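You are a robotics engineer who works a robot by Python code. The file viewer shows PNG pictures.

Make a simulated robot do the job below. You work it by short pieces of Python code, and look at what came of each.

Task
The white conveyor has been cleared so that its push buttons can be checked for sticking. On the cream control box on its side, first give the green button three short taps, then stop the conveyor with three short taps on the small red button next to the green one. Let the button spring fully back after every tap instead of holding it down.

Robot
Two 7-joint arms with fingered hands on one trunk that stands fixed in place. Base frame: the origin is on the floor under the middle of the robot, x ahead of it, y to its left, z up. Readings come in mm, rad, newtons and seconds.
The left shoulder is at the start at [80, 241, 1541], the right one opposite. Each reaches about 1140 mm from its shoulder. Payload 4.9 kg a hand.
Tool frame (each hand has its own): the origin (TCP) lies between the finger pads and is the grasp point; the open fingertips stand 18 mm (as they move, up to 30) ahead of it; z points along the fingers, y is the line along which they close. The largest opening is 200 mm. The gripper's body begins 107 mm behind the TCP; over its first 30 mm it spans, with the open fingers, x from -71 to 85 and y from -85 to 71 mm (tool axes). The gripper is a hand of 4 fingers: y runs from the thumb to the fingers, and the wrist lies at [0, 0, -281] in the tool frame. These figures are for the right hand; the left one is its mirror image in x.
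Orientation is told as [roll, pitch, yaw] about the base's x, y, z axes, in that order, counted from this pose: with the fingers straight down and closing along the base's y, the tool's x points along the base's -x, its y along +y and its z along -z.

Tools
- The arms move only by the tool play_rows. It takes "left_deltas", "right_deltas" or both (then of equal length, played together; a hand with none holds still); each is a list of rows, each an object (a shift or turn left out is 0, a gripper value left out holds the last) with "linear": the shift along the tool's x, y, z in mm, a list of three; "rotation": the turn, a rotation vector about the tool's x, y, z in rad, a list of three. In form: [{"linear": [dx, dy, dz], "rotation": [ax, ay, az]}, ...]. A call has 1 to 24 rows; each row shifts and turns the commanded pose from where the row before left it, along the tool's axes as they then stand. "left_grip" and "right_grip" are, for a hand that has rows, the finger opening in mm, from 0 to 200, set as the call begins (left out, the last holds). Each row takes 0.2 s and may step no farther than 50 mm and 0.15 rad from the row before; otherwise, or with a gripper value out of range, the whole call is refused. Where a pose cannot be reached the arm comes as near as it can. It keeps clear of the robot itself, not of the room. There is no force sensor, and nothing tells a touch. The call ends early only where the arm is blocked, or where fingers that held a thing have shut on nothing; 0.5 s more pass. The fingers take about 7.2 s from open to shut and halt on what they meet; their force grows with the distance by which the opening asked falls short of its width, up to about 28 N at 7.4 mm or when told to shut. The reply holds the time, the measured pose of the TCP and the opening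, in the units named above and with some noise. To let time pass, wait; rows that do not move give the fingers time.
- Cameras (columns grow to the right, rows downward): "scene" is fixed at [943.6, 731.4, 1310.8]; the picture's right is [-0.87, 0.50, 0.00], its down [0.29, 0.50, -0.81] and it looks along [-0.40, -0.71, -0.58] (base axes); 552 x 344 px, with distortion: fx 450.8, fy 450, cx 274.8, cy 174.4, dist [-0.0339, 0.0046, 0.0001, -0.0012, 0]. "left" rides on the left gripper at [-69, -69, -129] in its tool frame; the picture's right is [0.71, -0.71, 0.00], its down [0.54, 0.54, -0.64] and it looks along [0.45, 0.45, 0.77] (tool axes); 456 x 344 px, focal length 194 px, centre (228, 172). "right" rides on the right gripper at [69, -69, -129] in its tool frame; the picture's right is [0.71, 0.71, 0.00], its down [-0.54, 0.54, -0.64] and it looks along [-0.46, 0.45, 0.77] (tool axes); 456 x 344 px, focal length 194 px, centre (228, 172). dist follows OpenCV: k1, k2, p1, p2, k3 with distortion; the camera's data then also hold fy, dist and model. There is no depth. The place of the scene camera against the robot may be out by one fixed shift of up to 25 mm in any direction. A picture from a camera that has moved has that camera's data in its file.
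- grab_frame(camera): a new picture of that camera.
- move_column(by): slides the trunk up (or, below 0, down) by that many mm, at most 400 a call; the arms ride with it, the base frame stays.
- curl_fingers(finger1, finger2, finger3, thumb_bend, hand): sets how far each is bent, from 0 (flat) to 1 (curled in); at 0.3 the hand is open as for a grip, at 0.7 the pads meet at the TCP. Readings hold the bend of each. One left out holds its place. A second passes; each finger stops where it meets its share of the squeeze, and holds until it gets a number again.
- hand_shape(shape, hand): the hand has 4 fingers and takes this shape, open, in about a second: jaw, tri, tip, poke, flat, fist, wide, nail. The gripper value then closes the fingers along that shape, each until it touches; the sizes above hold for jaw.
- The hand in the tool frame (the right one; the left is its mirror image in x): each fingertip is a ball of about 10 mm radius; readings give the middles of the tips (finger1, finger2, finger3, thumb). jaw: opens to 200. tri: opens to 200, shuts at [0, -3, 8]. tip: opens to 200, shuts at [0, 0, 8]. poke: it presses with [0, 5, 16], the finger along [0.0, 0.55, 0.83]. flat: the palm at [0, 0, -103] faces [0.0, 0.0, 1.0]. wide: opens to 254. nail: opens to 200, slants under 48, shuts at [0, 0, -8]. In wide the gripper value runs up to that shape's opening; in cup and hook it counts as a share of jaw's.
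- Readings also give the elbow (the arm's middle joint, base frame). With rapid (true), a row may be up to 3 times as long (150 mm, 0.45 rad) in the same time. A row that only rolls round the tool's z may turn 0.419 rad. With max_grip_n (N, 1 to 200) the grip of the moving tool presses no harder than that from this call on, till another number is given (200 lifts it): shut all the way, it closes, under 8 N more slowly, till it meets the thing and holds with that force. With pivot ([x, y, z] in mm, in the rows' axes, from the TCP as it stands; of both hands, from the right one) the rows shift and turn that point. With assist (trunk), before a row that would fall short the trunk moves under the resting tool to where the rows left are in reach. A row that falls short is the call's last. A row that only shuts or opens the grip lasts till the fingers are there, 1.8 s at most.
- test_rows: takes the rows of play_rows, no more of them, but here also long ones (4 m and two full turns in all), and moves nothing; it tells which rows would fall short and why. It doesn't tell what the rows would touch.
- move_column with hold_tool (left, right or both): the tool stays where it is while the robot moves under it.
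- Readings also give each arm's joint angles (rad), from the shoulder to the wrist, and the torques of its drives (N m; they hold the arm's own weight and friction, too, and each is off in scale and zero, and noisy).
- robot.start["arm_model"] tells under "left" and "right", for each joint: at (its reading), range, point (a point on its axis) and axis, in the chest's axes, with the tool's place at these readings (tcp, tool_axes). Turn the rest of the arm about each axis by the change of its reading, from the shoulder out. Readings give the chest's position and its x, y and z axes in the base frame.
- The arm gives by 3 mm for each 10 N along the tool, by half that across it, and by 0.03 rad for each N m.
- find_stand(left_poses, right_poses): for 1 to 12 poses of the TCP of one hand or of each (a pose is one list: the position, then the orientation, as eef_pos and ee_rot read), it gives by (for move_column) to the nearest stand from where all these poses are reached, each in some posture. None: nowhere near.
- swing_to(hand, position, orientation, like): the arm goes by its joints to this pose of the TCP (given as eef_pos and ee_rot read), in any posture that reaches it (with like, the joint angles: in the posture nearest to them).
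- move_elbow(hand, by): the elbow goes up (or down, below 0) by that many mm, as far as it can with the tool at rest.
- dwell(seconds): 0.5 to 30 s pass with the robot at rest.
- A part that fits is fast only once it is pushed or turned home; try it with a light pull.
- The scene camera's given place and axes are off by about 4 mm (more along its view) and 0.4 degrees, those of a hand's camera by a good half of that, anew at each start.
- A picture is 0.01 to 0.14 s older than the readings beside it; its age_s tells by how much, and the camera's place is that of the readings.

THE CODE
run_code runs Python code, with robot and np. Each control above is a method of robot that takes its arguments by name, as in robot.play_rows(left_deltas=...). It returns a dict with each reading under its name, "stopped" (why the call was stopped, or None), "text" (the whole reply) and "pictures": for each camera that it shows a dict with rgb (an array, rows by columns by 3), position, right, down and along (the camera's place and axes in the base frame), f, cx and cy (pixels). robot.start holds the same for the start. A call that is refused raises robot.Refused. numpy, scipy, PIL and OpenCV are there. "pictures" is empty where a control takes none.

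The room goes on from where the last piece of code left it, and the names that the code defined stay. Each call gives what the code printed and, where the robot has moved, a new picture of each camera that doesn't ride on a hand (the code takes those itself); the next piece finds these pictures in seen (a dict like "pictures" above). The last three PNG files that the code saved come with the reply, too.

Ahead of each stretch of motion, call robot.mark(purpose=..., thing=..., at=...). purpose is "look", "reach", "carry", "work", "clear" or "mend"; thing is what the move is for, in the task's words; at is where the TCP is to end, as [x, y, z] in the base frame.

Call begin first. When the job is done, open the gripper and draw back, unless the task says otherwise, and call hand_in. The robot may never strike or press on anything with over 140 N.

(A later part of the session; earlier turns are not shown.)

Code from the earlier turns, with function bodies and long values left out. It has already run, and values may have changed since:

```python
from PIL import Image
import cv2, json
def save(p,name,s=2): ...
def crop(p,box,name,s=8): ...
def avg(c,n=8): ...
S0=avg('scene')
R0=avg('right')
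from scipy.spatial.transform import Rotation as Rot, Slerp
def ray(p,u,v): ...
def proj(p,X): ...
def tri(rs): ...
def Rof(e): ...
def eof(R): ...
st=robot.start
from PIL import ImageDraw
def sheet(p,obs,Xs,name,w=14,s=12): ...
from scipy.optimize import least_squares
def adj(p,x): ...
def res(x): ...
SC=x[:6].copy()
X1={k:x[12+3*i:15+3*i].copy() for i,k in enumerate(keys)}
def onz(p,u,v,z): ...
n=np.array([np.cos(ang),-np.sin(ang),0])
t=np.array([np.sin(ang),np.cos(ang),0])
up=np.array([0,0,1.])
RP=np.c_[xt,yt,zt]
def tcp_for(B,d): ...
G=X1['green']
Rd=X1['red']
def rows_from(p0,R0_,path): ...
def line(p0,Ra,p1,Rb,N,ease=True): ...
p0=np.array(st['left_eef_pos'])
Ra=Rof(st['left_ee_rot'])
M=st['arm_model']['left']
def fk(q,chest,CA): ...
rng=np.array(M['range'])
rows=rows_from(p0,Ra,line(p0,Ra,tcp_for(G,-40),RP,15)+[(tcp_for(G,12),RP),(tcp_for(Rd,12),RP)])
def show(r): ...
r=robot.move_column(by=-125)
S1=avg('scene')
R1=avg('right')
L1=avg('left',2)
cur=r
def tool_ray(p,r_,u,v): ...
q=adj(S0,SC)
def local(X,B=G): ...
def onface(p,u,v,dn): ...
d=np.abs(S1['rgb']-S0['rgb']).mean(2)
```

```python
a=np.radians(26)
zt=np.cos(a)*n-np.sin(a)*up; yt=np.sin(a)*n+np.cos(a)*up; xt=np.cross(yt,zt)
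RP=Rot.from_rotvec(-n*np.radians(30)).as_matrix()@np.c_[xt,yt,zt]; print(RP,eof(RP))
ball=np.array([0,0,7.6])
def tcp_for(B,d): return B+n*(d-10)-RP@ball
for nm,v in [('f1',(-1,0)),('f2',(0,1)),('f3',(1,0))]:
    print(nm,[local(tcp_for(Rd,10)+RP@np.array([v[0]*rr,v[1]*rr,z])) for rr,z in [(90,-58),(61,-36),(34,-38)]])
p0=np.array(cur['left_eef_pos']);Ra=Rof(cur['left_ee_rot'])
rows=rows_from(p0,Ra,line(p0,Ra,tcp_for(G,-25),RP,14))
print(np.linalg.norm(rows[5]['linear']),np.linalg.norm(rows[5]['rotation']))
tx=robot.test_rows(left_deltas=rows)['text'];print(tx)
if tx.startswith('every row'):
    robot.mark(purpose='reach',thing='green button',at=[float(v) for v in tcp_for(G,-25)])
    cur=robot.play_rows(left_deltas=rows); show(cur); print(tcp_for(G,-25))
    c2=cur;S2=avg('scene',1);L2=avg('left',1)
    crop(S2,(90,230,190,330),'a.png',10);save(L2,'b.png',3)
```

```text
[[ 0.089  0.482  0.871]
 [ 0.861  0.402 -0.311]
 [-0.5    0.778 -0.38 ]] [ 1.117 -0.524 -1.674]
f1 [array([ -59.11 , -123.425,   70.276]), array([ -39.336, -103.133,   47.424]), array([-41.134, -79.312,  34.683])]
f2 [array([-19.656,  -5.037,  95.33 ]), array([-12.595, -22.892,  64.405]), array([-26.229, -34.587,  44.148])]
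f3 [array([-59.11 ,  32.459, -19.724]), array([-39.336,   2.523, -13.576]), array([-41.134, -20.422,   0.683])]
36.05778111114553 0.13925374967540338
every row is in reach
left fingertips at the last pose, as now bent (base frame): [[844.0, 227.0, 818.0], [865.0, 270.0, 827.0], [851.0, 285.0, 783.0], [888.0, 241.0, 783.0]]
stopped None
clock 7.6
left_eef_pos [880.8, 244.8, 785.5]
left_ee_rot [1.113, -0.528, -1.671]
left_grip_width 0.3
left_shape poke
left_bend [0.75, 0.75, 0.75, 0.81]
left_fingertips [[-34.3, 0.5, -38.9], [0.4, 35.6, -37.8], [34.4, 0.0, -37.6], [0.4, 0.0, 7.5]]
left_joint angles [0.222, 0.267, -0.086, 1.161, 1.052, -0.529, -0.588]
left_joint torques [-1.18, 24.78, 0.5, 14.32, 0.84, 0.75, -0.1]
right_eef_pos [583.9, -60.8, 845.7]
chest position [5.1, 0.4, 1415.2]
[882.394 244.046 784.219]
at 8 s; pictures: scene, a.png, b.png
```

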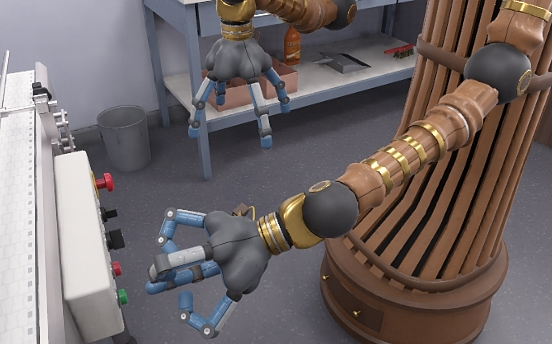

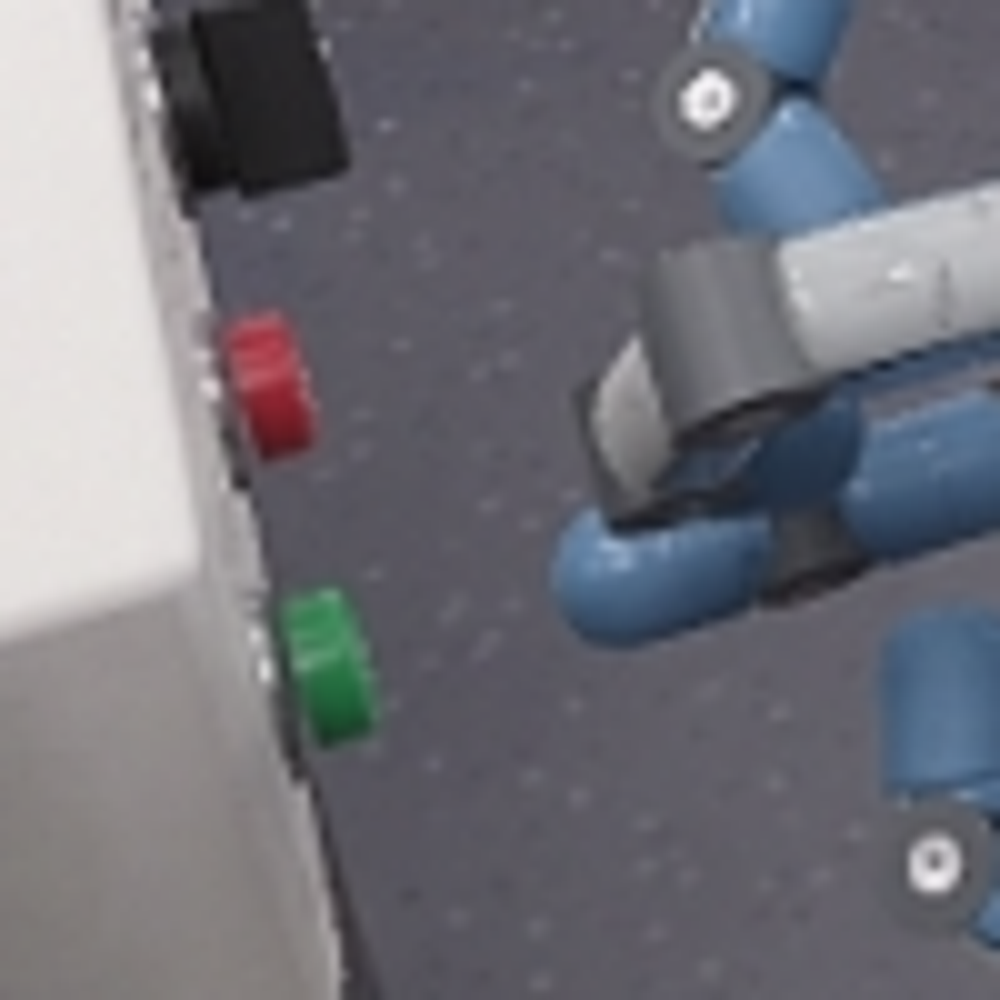

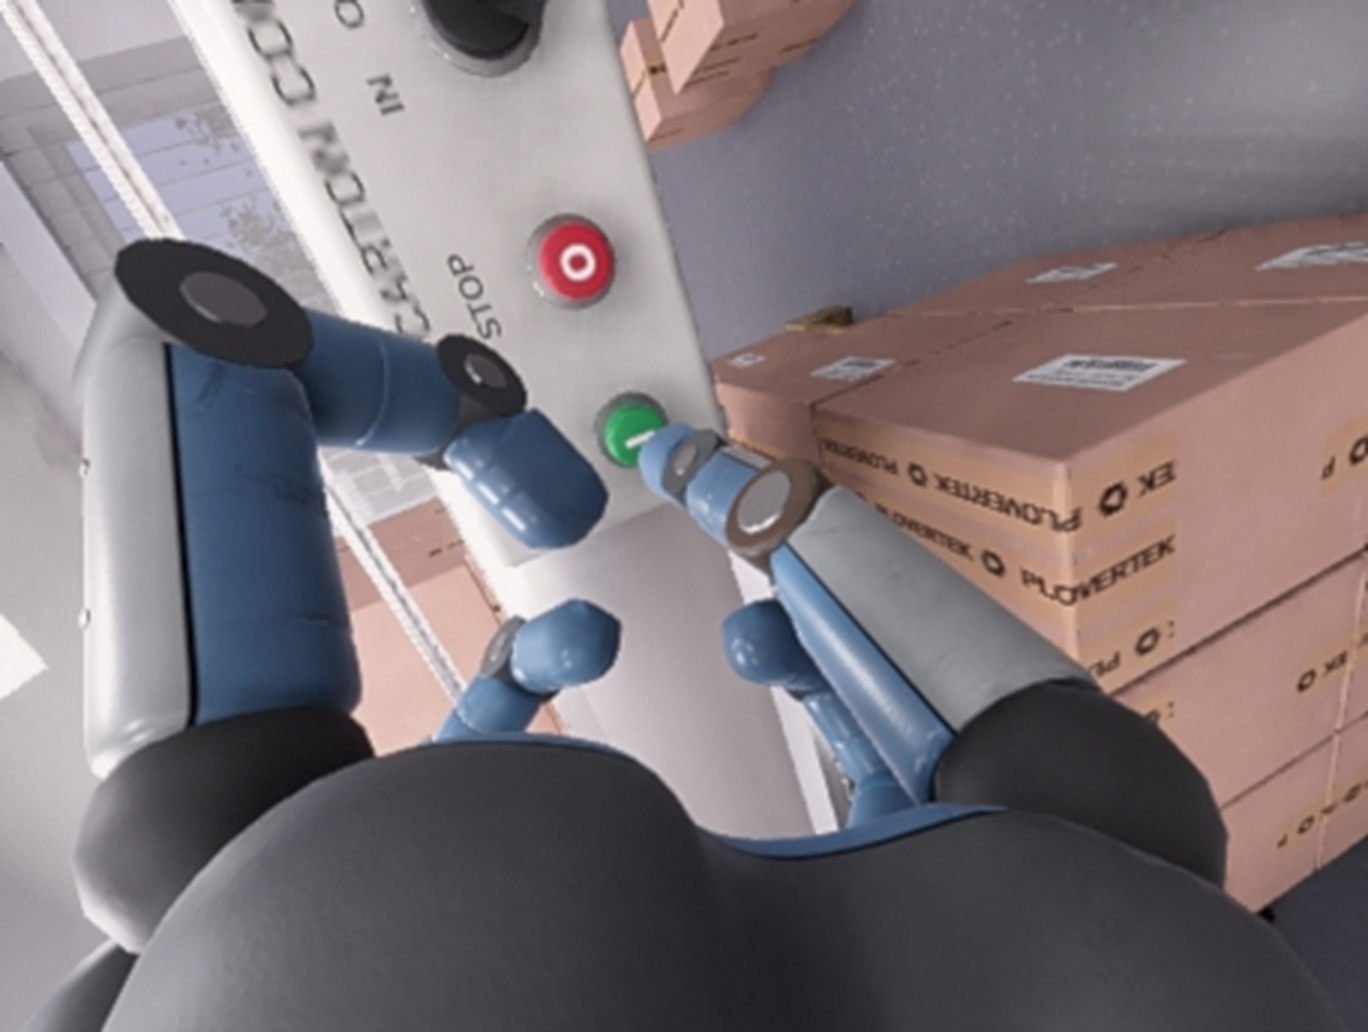

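```python
rr=robot.grab_frame(camera='left'); show(rr)
R2=Rof(c2['left_ee_rot']); tipX=np.array(c2['left_eef_pos'])+R2@np.array(c2['left_fingertips'][3])
q=adj(S0,SC)
print('tip',tipX,(proj(q,tipX)-[90,230])*10,proj(L2,tipX)*3, 'G',proj(L2,G)*3,'R',proj(L2,Rd)*3)
def ov(p,box,Xs,name,s=14,img=None):
    im=Image.fromarray(np.asarray((img or p)['rgb']).astype(np.uint8)).crop(box); im=im.resize((im.width*s,im.height*s),Image.BICUBIC); d=ImageDraw.Draw(im)
    for X,rad in Xs:
        u=(proj(p,X)-box[:2])*s; r_=rad*p['f']/((X-p['position'])@p['along'])*s
        d.ellipse((u[0]-r_,u[1]-r_,u[0]+r_,u[1]+r_),outline=(255,255,0))
    im.save(name)
ov(L2,(170,65,250,175),[(tipX,10),(G,1),(Rd,1)],'a.png',10)
ov(q,(105,255,175,315),[(tipX,10),(G,1),(Rd,1)],'b.png',16,S2)
```

```text
stopped None
clock None
left_eef_pos None
left_ee_rot None
left_grip_width None
left_shape None
left_bend None
left_fingertips None
left_joint angles None
left_joint torques None
right_eef_pos None
chest position None
tip [887.361 242.809 782.435] [610.755 578.318] [682.686 481.09 ] G [651.483 447.005] R [587.338 266.391]
at 8 s; pictures: a.png, b.png
```

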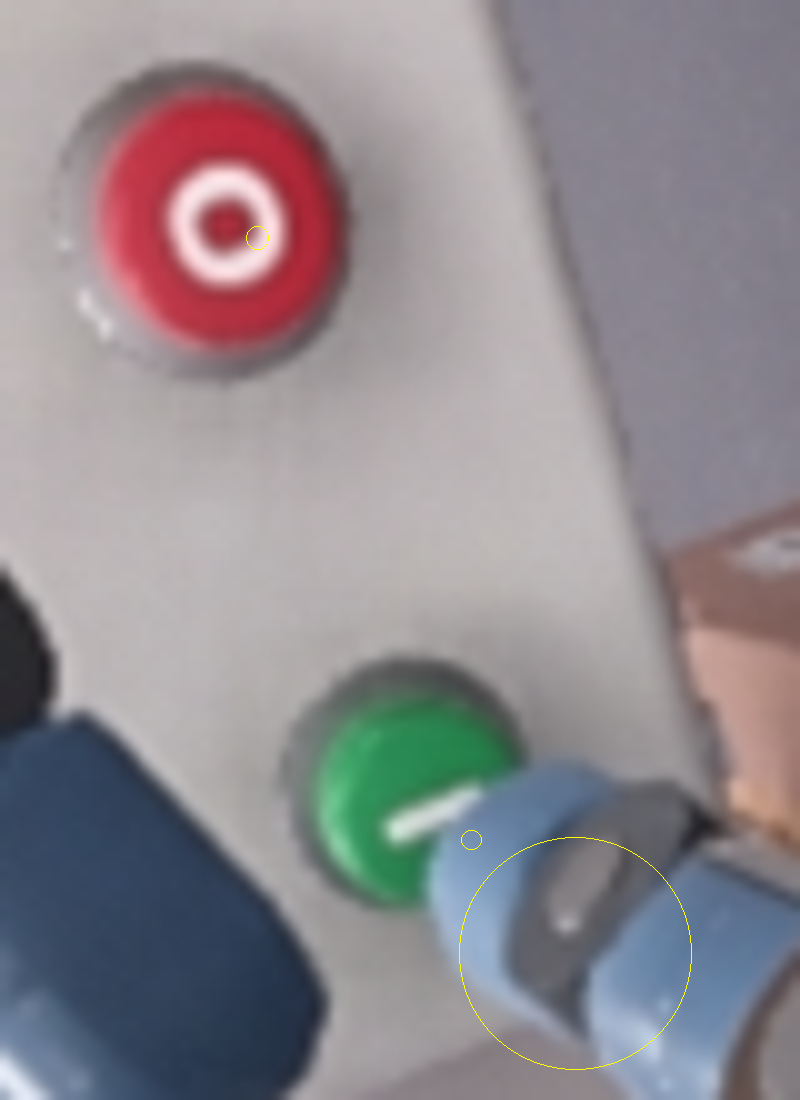

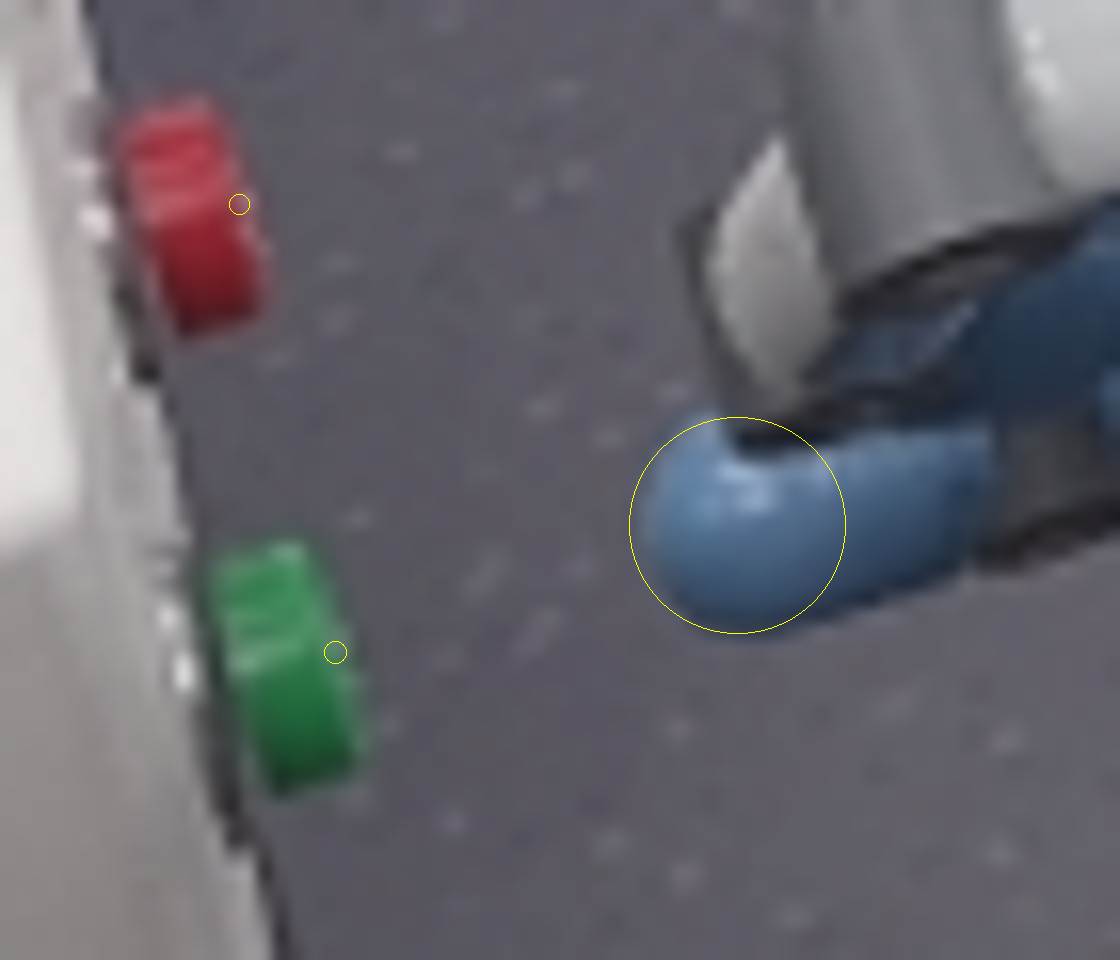

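```python
corr=1.0*n+0.8*t+2.3*up
G2=G+corr;Rd2=Rd+corr
def go(points):
    global cur
    p0=np.array(cur['left_eef_pos']);Ra=Rof(cur['left_ee_rot'])
    cur=robot.play_rows(left_deltas=rows_from(p0,Ra,[(p,Ra) for p in points])); show(cur); print('aim',points[-1]); return cur
robot.mark(purpose='work',thing='green button',at=[float(v) for v in tcp_for(G2,-9)])
go([tcp_for(G2,d) for d in (-18,-6,7,10.5,-9)])
S3=cur['pictures'].get('scene') or avg('scene',1)
L3=avg('left',1);S3b=avg('scene',1)
def strip(ps,box,name,s=4,gain=False):
    ims=[]
    for p in ps:
        A=np.asarray(p['rgb'],float)[box[1]:box[3],box[0]:box[2]]
        if gain: A=np.clip((A-170)*3,0,255)
        ims.append(A); ims.append(np.zeros((A.shape[0],2,3)))
    im=Image.fromarray(np.hstack(ims).astype(np.uint8)); im.resize((im.width*s,im.height*s),Image.BICUBIC).save(name)
strip([S0,S1,S2,S3,S3b],(0,170,45,344),'a.png',6,True)
strip([S2,S3,S3b],(105,255,150,315),'b.png',10)
save(L3,'c.png',2)
```

```text
stopped None
clock 9.7
left_eef_pos [898.9, 241.7, 785.7]
left_ee_rot [1.113, -0.526, -1.67]
left_grip_width 0.3
left_shape poke
left_bend [0.75, 0.75, 0.75, 0.79]
left_fingertips [[-34.3, 0.5, -38.9], [0.4, 35.6, -37.8], [34.4, 0.0, -37.6], [0.4, 0.0, 7.5]]
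left_joint angles [0.211, 0.312, -0.086, 1.103, 1.07, -0.513, -0.604]
left_joint torques [-0.74, 26.57, 0.66, 14.27, 0.95, 0.82, -0.15]
right_eef_pos [583.7, -60.6, 845.6]
chest position [5.2, 0.4, 1415.2]
aim [899.386 243.089 786.519]
at 10 s; pictures: scene, a.png, b.png, c.png
```

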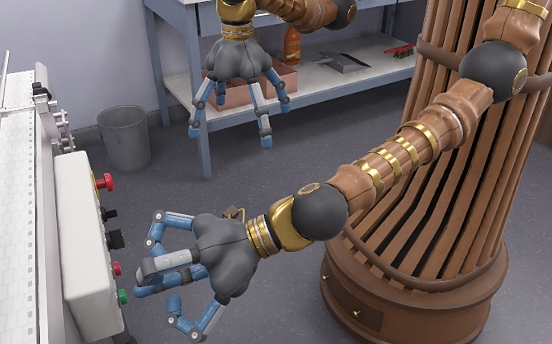

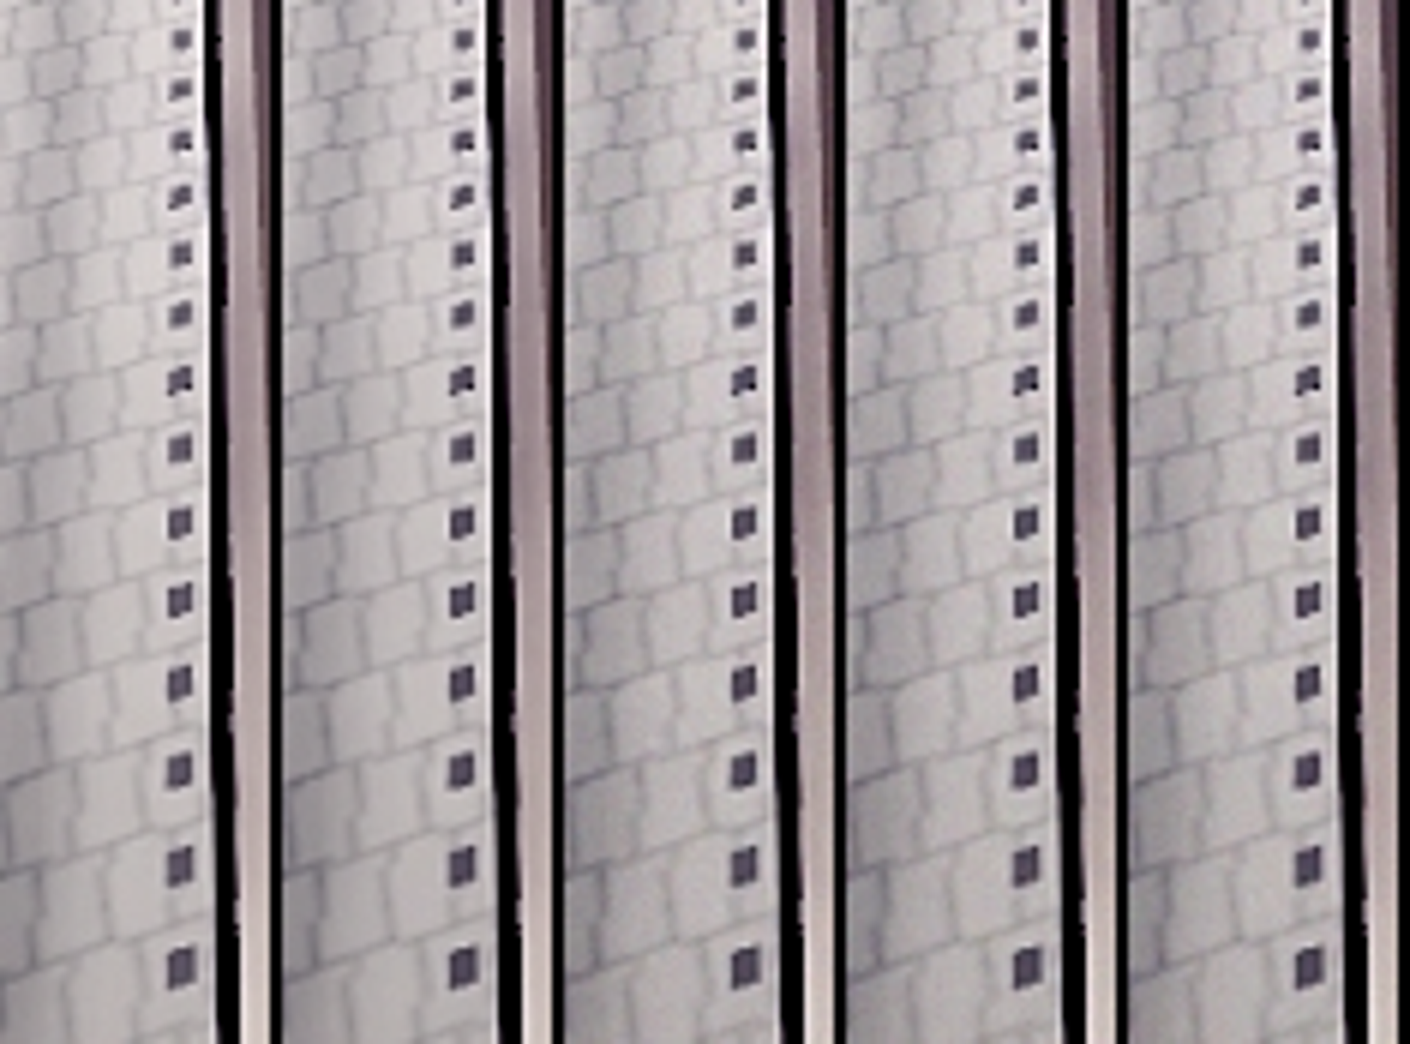

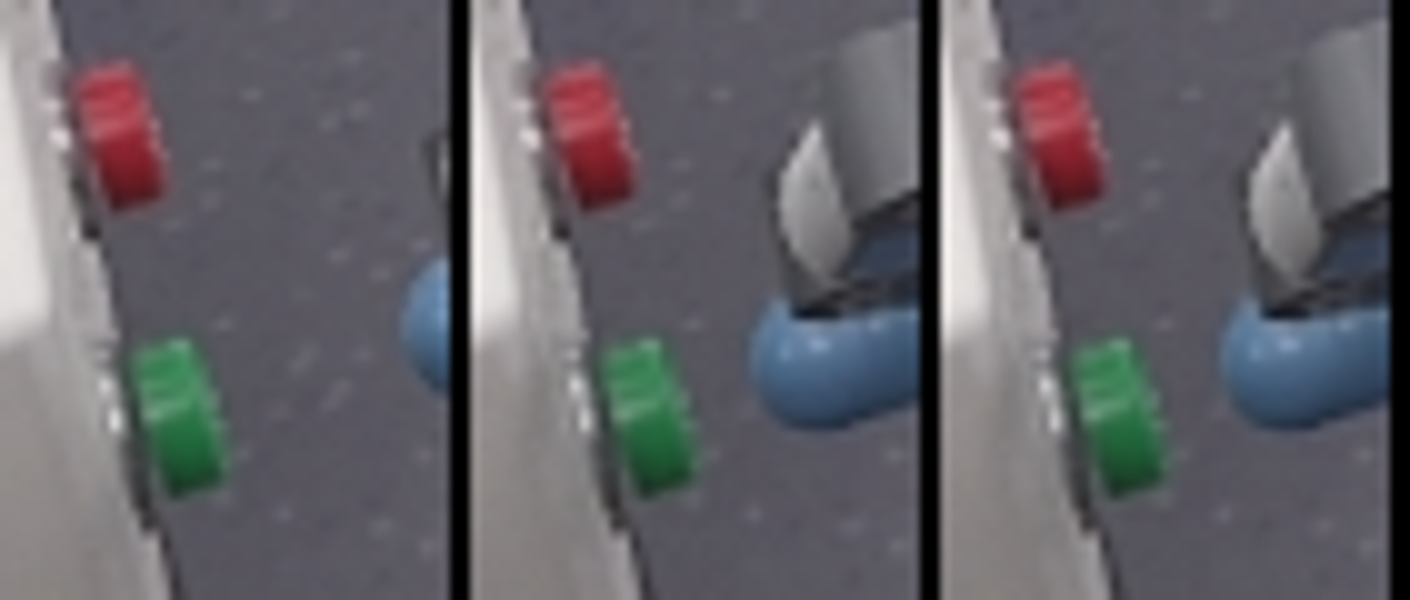

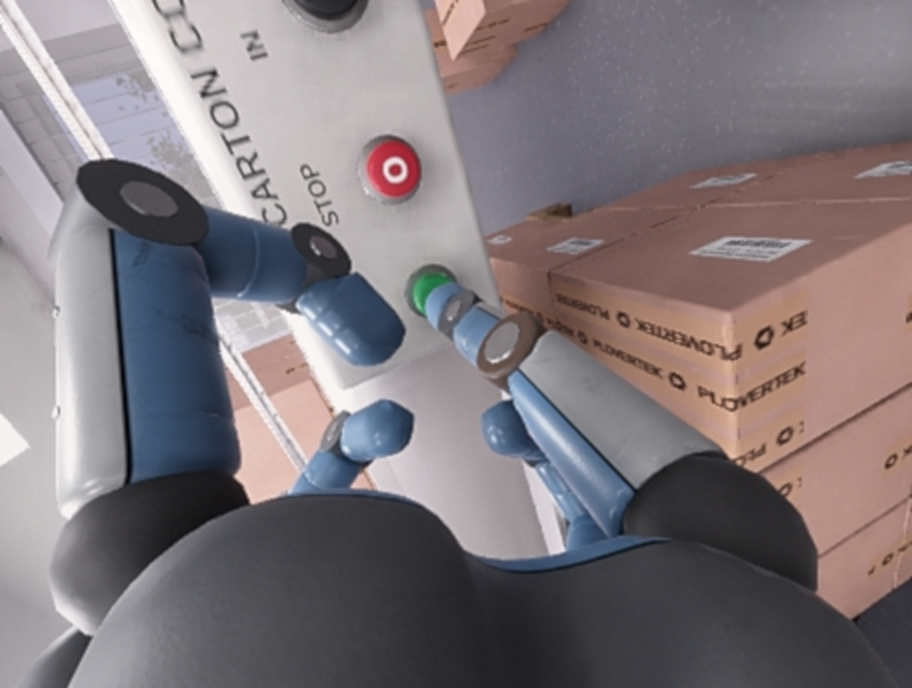

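```python
c3=cur
print(cur['text'])
r=robot.dwell(seconds=1.0); show(r); cur=r
S4=avg('scene',1);L4=avg('left',1);R4=avg('right',1)
def dimg(A,B,g=5):
    return np.clip(128+g*cv2.GaussianBlur(np.asarray(A['rgb'],float)-np.asarray(B['rgb'],float),(0,0),0.8),0,255)
save({'rgb':dimg(S4,S2)},'a.png',3)
save({'rgb':np.hstack([dimg(R4,R1),R4['rgb']])},'b.png',2)
strip([L2,L3,L4],(185,120,300,220),'c.png',5)
```

```text
clock: 9.7
left_eef_pos: [898.9, 241.7, 785.7]
left_ee_rot: [1.113, -0.526, -1.67]
left_grip_width: 0.3
left_shape: poke
left_bend: [0.75, 0.75, 0.75, 0.79]
left_fingertips: [[-34.3, 0.5, -38.9], [0.4, 35.6, -37.8], [34.4, 0.0, -37.6], [0.4, 0.0, 7.5]]
left_joint angles: [0.211, 0.312, -0.086, 1.103, 1.07, -0.513, -0.604]
left_joint torques: [-0.74, 26.57, 0.66, 14.27, 0.95, 0.82, -0.15]
left_elbow: [254.8, 272.9, 1001.9]
right_eef_pos: [583.7, -60.6, 845.6]
right_ee_rot: [-0.002, 0.001, 0.0]
right_grip_width: 200.0
right_shape: jaw
right_bend: [0.3, 0.3, 0.3, 0.3]
right_fingertips: [[108.6, -0.6, 8.1], [0.4, 109.0, 7.9], [-109.0, -0.5, 7.5], [-0.7, -110.8, 7.4]]
right_joint angles: [-0.017, 0.243, -0.389, 1.787, 0.099, -2.007, -1.133]
right_joint torques: [-1.62, 18.13, 2.32, 13.06, 0.42, -0.22, 0.06]
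right_elbow: [222.1, -224.0, 990.5]
left joints allow a turn about the tool's z of: [2.443, -3.84]
trunk travel left (down, up): [-433.0, 407.0]
chest position: [5.2, 0.4, 1415.2]
chest axes: [[1.0, 0.0001, -0.0039], [-0.0001, 1.0, -0.0007], [0.0039, 0.0007, 1.0]]
stopped None
clock 10.7
left_eef_pos [899.4, 241.4, 785.4]
left_ee_rot [1.113, -0.528, -1.671]
left_grip_width 0.3
left_shape poke
left_bend [0.75, 0.75, 0.75, 0.79]
left_fingertips [[-34.3, 0.5, -38.9], [0.4, 35.6, -37.8], [34.4, 0.0, -37.6], [0.4, 0.0, 7.5]]
left_joint angles [0.211, 0.314, -0.086, 1.1, 1.075, -0.511, -0.607]
left_joint torques [-0.88, 26.28, 0.61, 13.98, 0.88, 0.82, -0.14]
right_eef_pos [583.8, -60.7, 845.6]
chest position [5.3, 0.5, 1415.2]
at 11 s; pictures: scene, a.png, b.png, c.png
```

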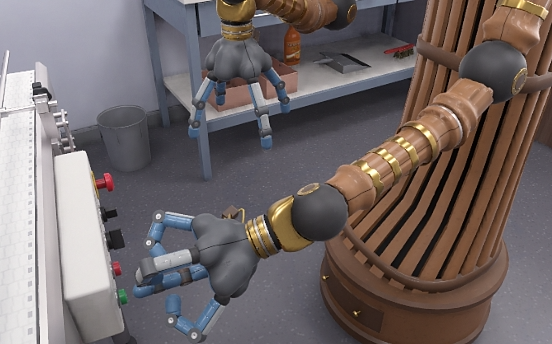

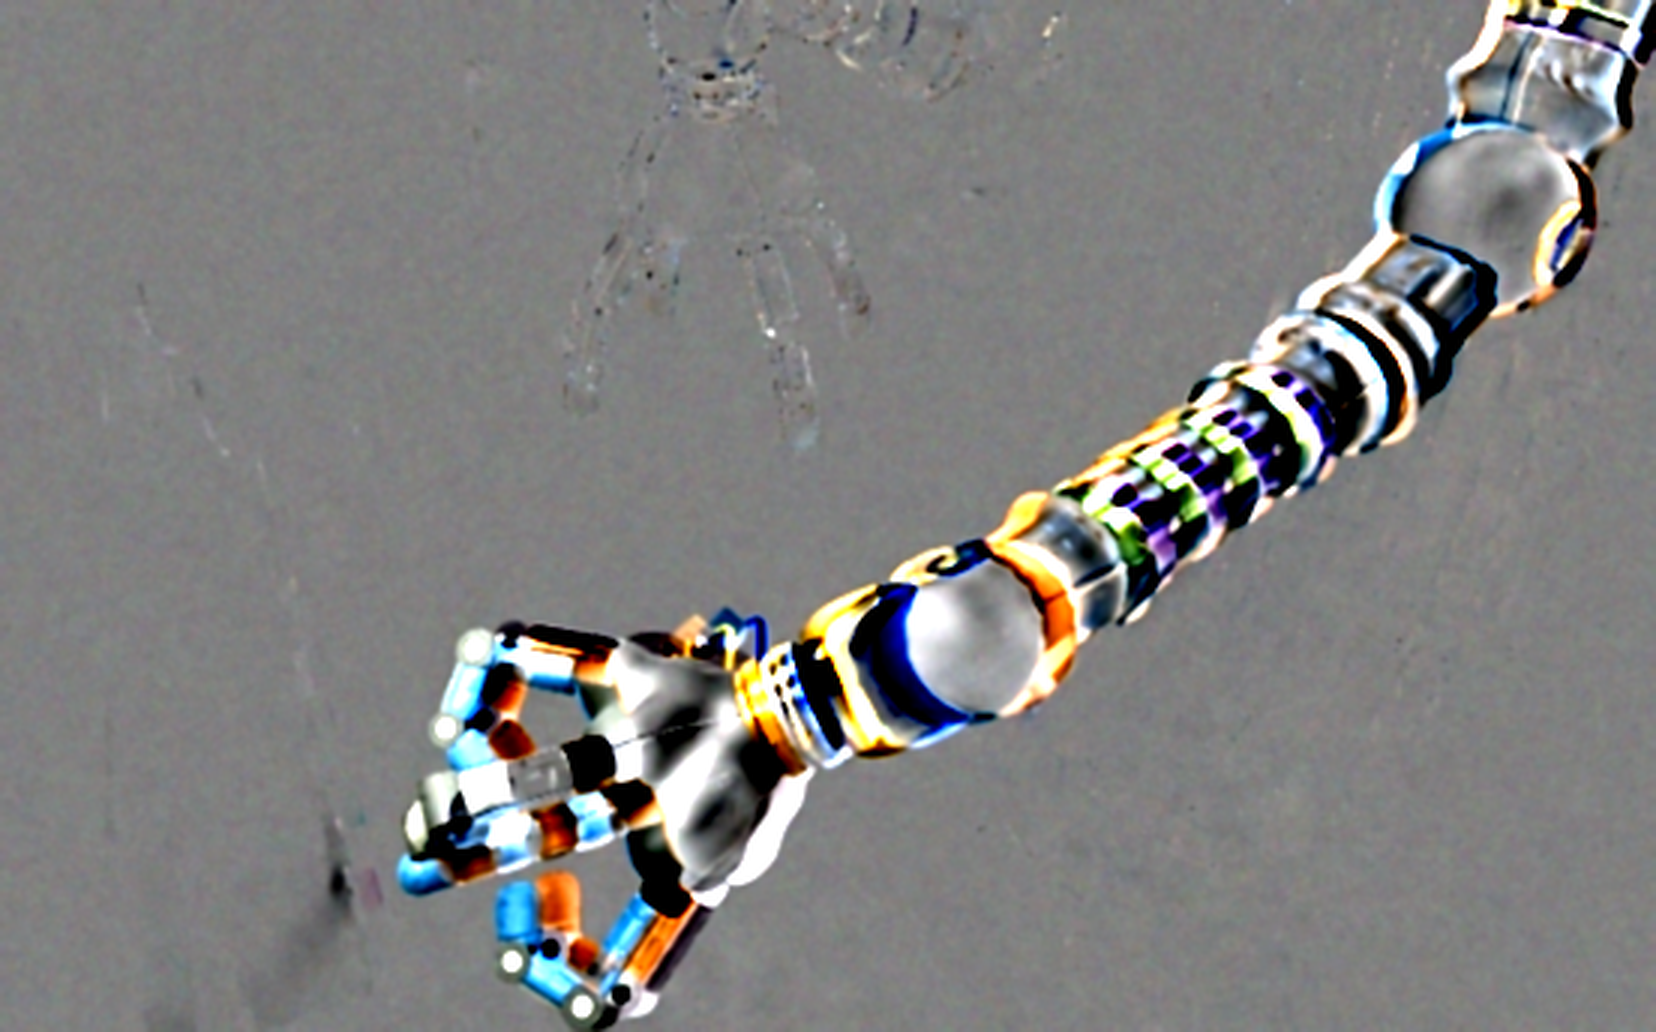

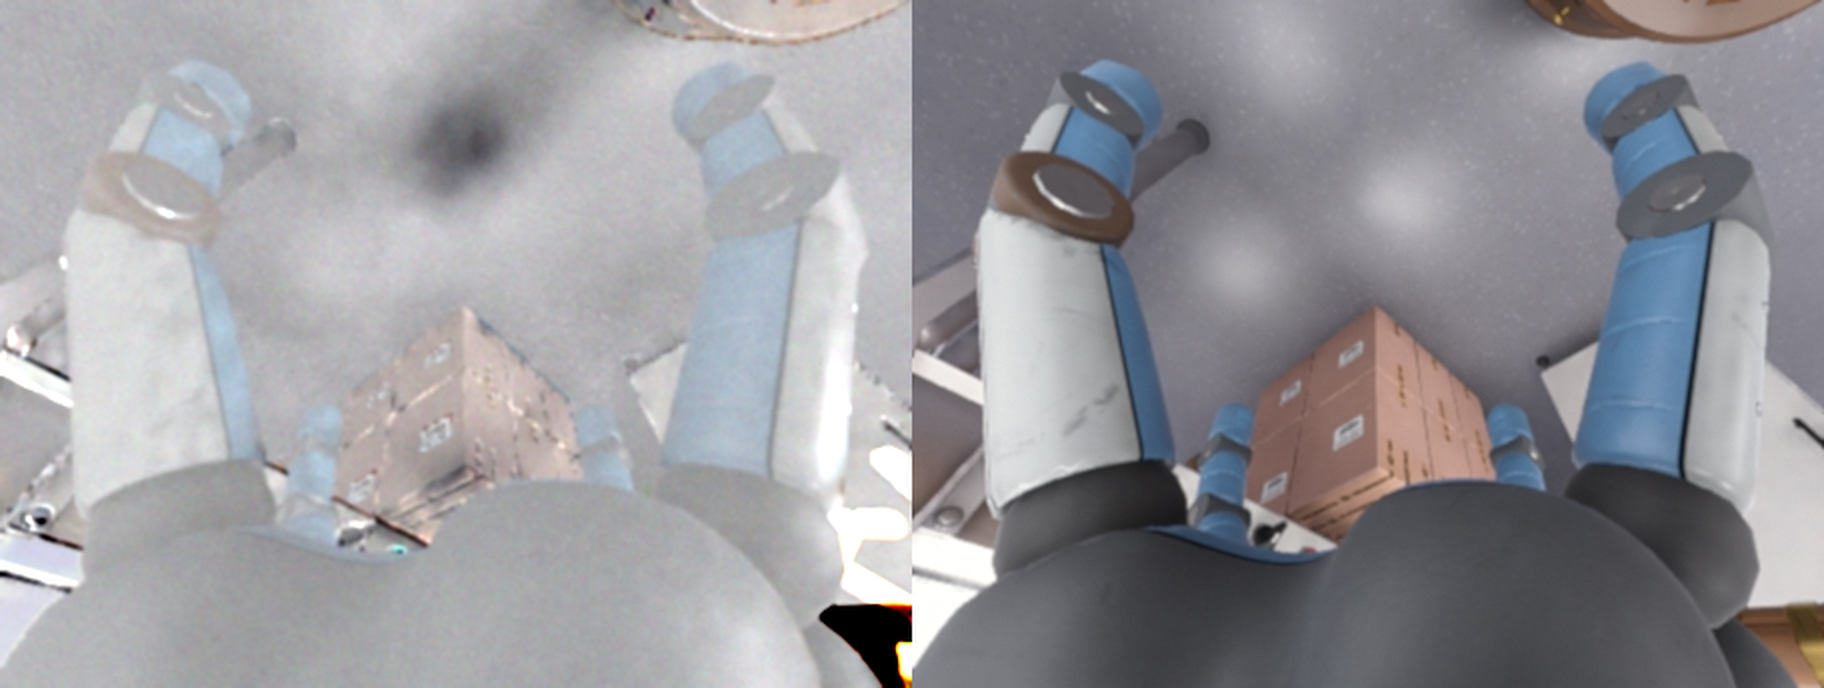

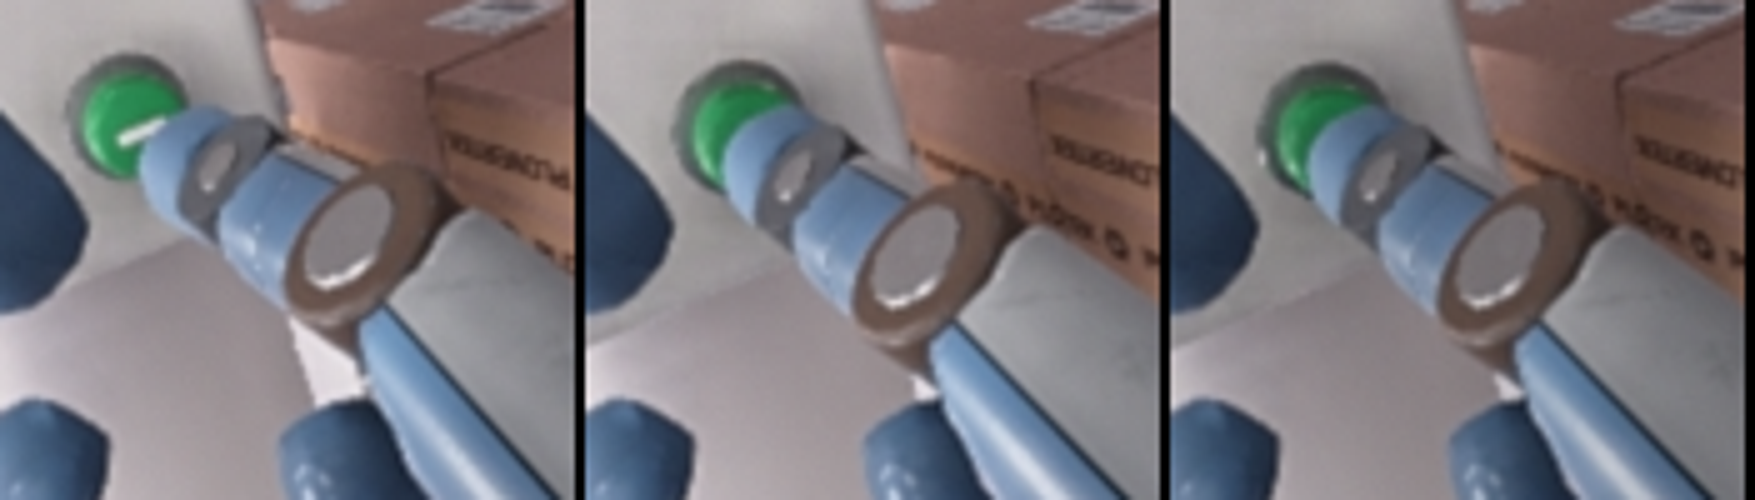

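```python
robot.mark(purpose='work',thing='green button',at=[float(v) for v in tcp_for(G2,-9)])
go([tcp_for(G2,d) for d in (9,12,12.5,-9)])
c5=cur
S5=avg('scene',1);L5=avg('left',1)
strip([S2,S4,S5],(0,170,45,344),'a.png',6,True)
save({'rgb':dimg(S5,S4)},'b.png',2)
strip([L2,L4,L5],(185,120,300,220),'c.png',5)
```

```text
stopped None
clock 12.0
left_eef_pos [900.8, 244.2, 788.0]
left_ee_rot [1.121, -0.524, -1.677]
left_grip_width 0.3
left_shape poke
left_bend [0.75, 0.75, 0.75, 0.81]
left_fingertips [[-34.3, 0.5, -38.9], [0.4, 35.6, -37.8], [34.4, 0.0, -37.6], [-0.4, -0.9, 8.2]]
left_joint angles [0.215, 0.316, -0.084, 1.098, 1.086, -0.513, -0.623]
left_joint torques [-0.8, 26.95, 0.46, 14.16, 0.75, 0.88, -0.01]
right_eef_pos [584.3, -59.7, 845.3]
chest position [5.3, 0.4, 1415.2]
aim [899.386 243.089 786.519]
at 12 s; pictures: scene, a.png, b.png, c.png
```

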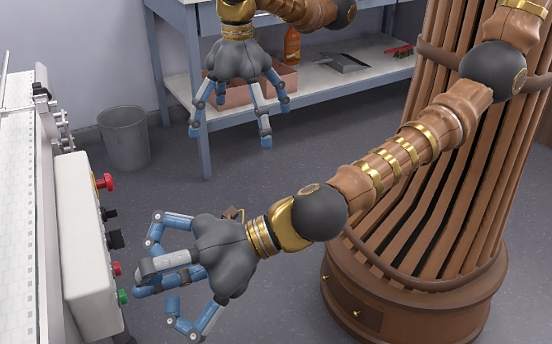

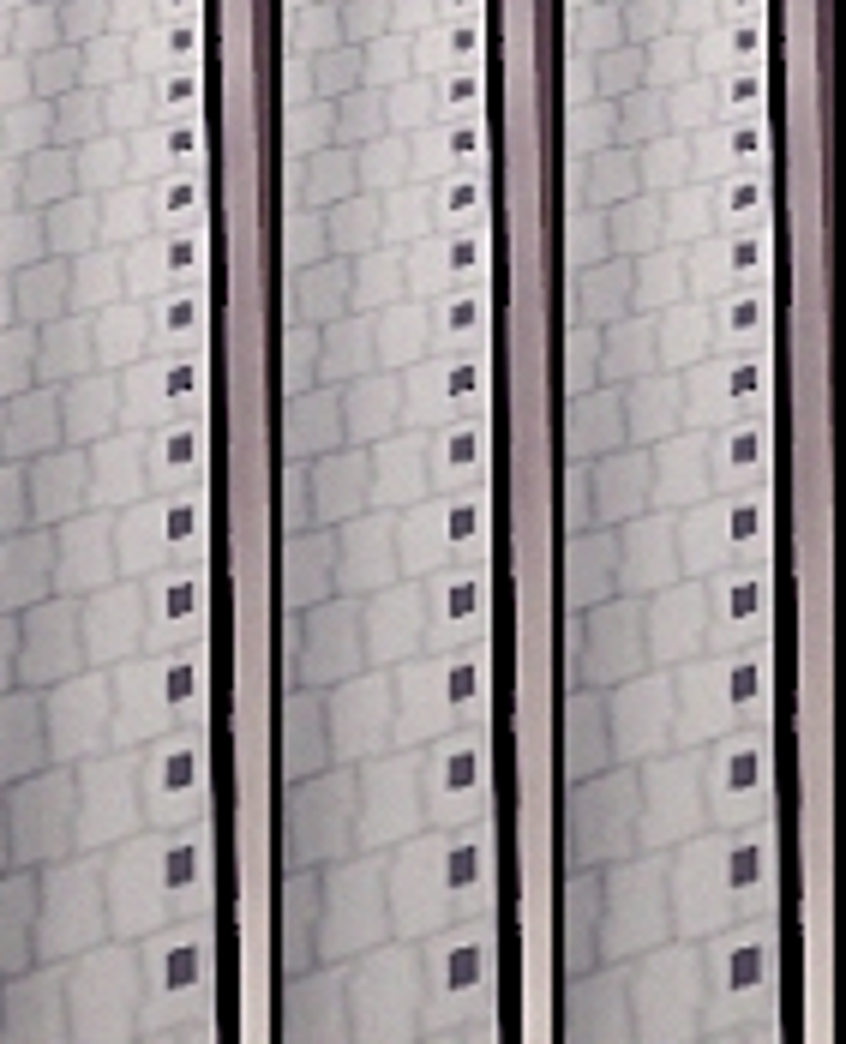

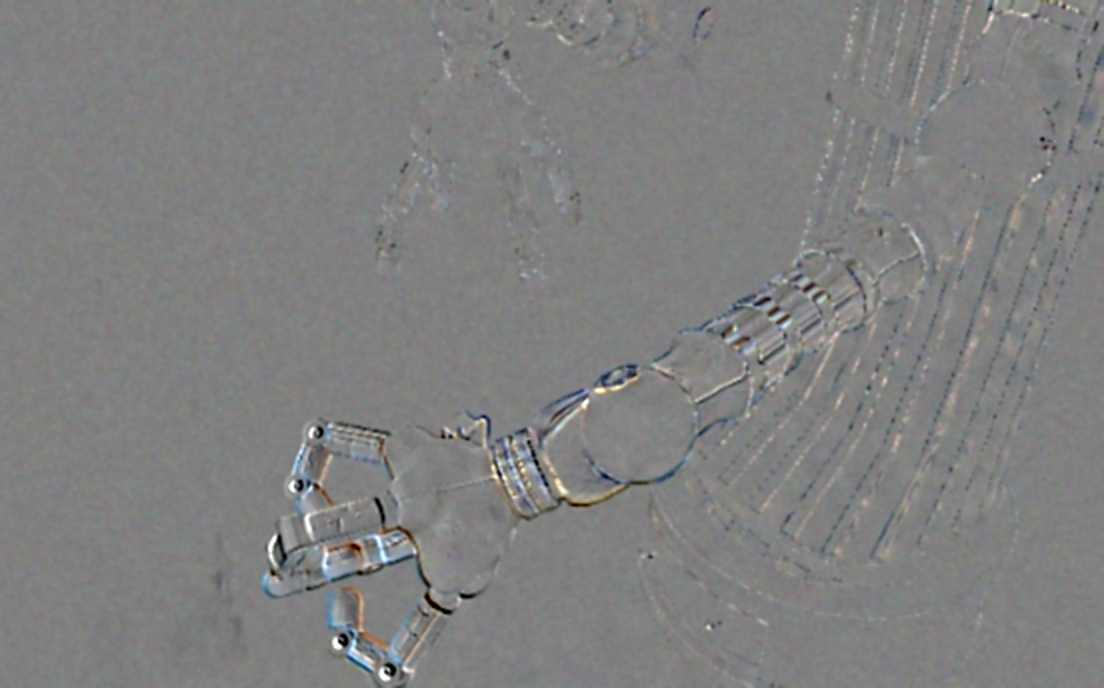

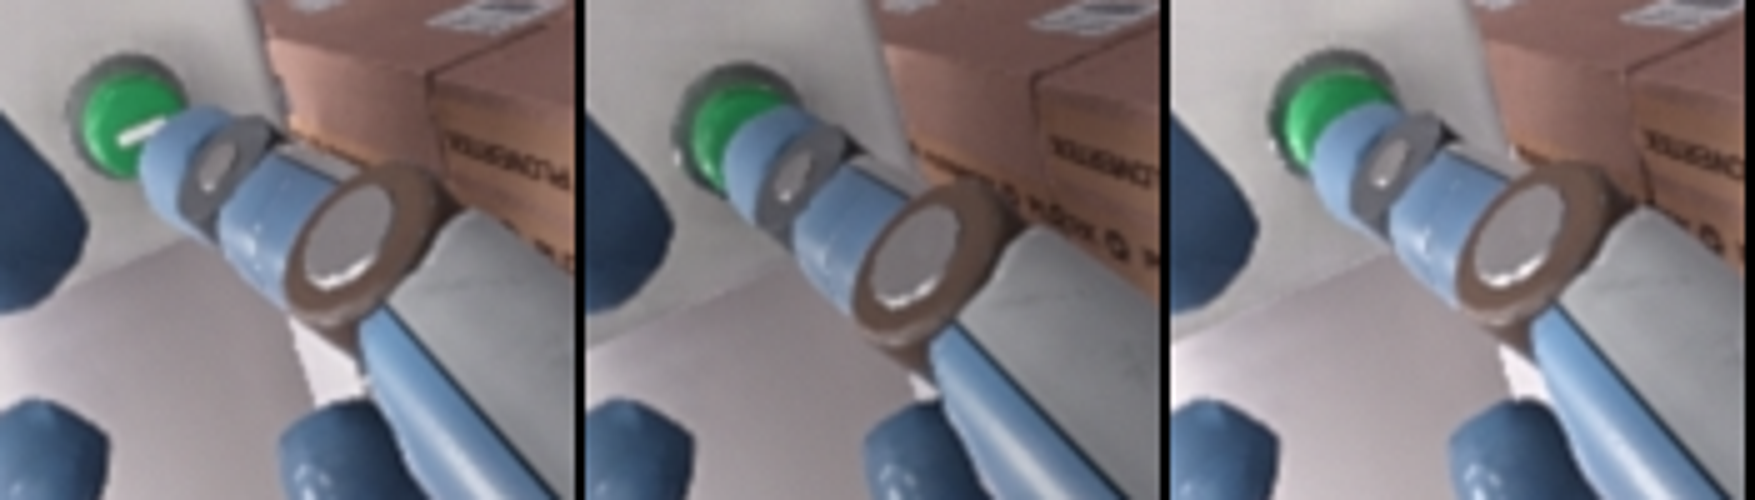

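```python
import time
S5b=avg('scene',1);L5b=avg('left',1)
t0=time.time(); r=robot.dwell(seconds=0.5); print(time.time()-t0); show(r); cur=r; c6=r
S6=avg('scene',1);L6=avg('left',1)
print(S5['age_s'],S5b['age_s'],S6['age_s'],c5['pictures'].keys(),[p['age_s'] for p in c5['pictures'].values()],[p['age_s'] for p in c3['pictures'].values()])
def gray(p): return cv2.cvtColor(np.asarray(p['rgb']).astype(np.uint8),cv2.COLOR_RGB2GRAY)
def track(A,B,pp,w=15):
    pp=np.array(pp,np.float32).reshape(-1,1,2)
    o,s,e=cv2.calcOpticalFlowPyrLK(gray(A),gray(B),pp,None,winSize=(w,w),maxLevel=1)
    return (o-pp).reshape(-1,2)
pp=[(138,292),(149,243),(172,320),(262,238),(310,190),(400,150)]
for nm,B in [('S3',S3),('S3b',S3b),('c5',c5['pictures']['scene']),('S5',S5),('S5b',S5b),('S6',S6)]:
    print(nm,np.round(track(S4,B,pp),2).tolist())
save({'rgb':dimg(S6,S5)},'b.png',2)
strip([L4,L5,L5b,L6],(185,120,300,220),'c.png',4)
strip([S4,S5,S6],(105,255,160,315),'a.png',9)
```

```text
0.23622703552246094
stopped None
clock 12.5
left_eef_pos [900.4, 244.4, 787.6]
left_ee_rot [1.121, -0.524, -1.677]
left_grip_width 0.3
left_shape poke
left_bend [0.75, 0.75, 0.75, 0.79]
left_fingertips [[-34.3, 0.5, -38.9], [0.4, 35.6, -37.8], [34.4, 0.0, -37.6], [-0.5, -0.1, 7.7]]
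left_joint angles [0.215, 0.316, -0.084, 1.098, 1.089, -0.513, -0.627]
left_joint torques [-0.81, 26.05, 0.69, 14.39, 0.85, 0.78, -0.07]
right_eef_pos [584.0, -59.2, 845.1]
chest position [5.3, 0.5, 1415.2]
0.043 0.043 0.051 dict_keys([]) [] []
Traceback (most recent call last):
  File "code15", line 13, in <module>
    for nm,B in [('S3',S3),('S3b',S3b),('c5',c5['pictures']['scene']),('S5',S5),('S5b',S5b),('S6',S6)]:
                                             ~~~~~~~~~~~~~~^^^^^^^^^
KeyError: 'scene'
at 12 s; pictures: scene
```

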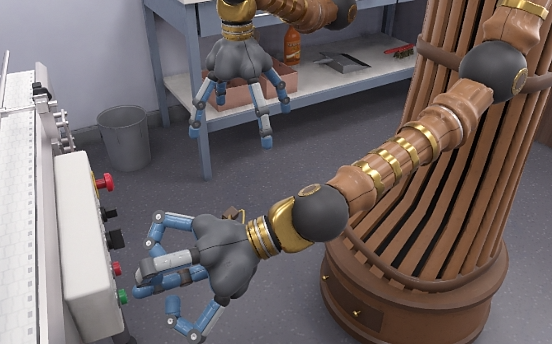

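```python
for nm,B in [('S3',S3),('S3b',S3b),('S5',S5),('S5b',S5b),('S6',S6)]:
    print(nm,np.round(track(S4,B,pp).astype(float),2).tolist())
pl=[(218,148),(228,154),(252,171),(197,85),(375,124)]
for nm,B in [('L2',L2),('L3',L3),('L5',L5),('L5b',L5b),('L6',L6)]:
    print(nm,B['age_s'],np.round(track(L4,B,pl).astype(float),2).tolist())
save({'rgb':dimg(S6,S5)},'b.png',2)
strip([L1,L4,L5,L6],(185,120,300,220),'c.png',4)
strip([S4,S5,S6],(105,255,160,315),'a.png',9)
```

```text
S3 [[0.31, -0.15], [0.37, -0.18], [0.35, -0.13], [0.35, -0.32], [0.15, -0.33], [0.29, -0.21]]
S3b [[0.31, -0.15], [0.36, -0.18], [0.35, -0.13], [0.34, -0.32], [0.13, -0.32], [0.29, -0.21]]
S5 [[-0.76, 0.31], [-0.77, 0.13], [-1.07, 0.57], [-0.17, 0.55], [0.14, 0.4], [0.3, 0.23]]
S5b [[-0.76, 0.31], [-0.77, 0.13], [-1.07, 0.57], [-0.17, 0.55], [0.13, 0.42], [0.3, 0.23]]
S6 [[-0.47, 0.57], [-0.18, 0.37], [-0.54, 0.81], [0.54, 0.9], [0.96, 0.94], [0.8, 0.57]]
L2 0.042 [[31.3, -75.59], [1.83, -2.42], [4.51, -4.96], [-4.84, 2.06], [-8.11, -0.47]]
L3 0.034 [[0.74, -1.67], [0.2, -0.34], [0.73, -0.92], [0.11, -0.4], [0.22, -0.27]]
L5 0.043 [[2.75, -4.02], [2.57, -3.24], [7.52, -12.41], [1.94, -3.82], [3.04, -1.81]]
L5b 0.043 [[2.34, -3.42], [2.52, -3.17], [5.47, -6.36], [1.94, -3.81], [2.99, -1.81]]
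L6 0.051 [[0.54, -1.32], [0.24, -0.45], [0.51, -0.67], [1.22, -4.13], [3.31, -2.07]]
at 12 s; pictures: b.png, c.png, a.png
```

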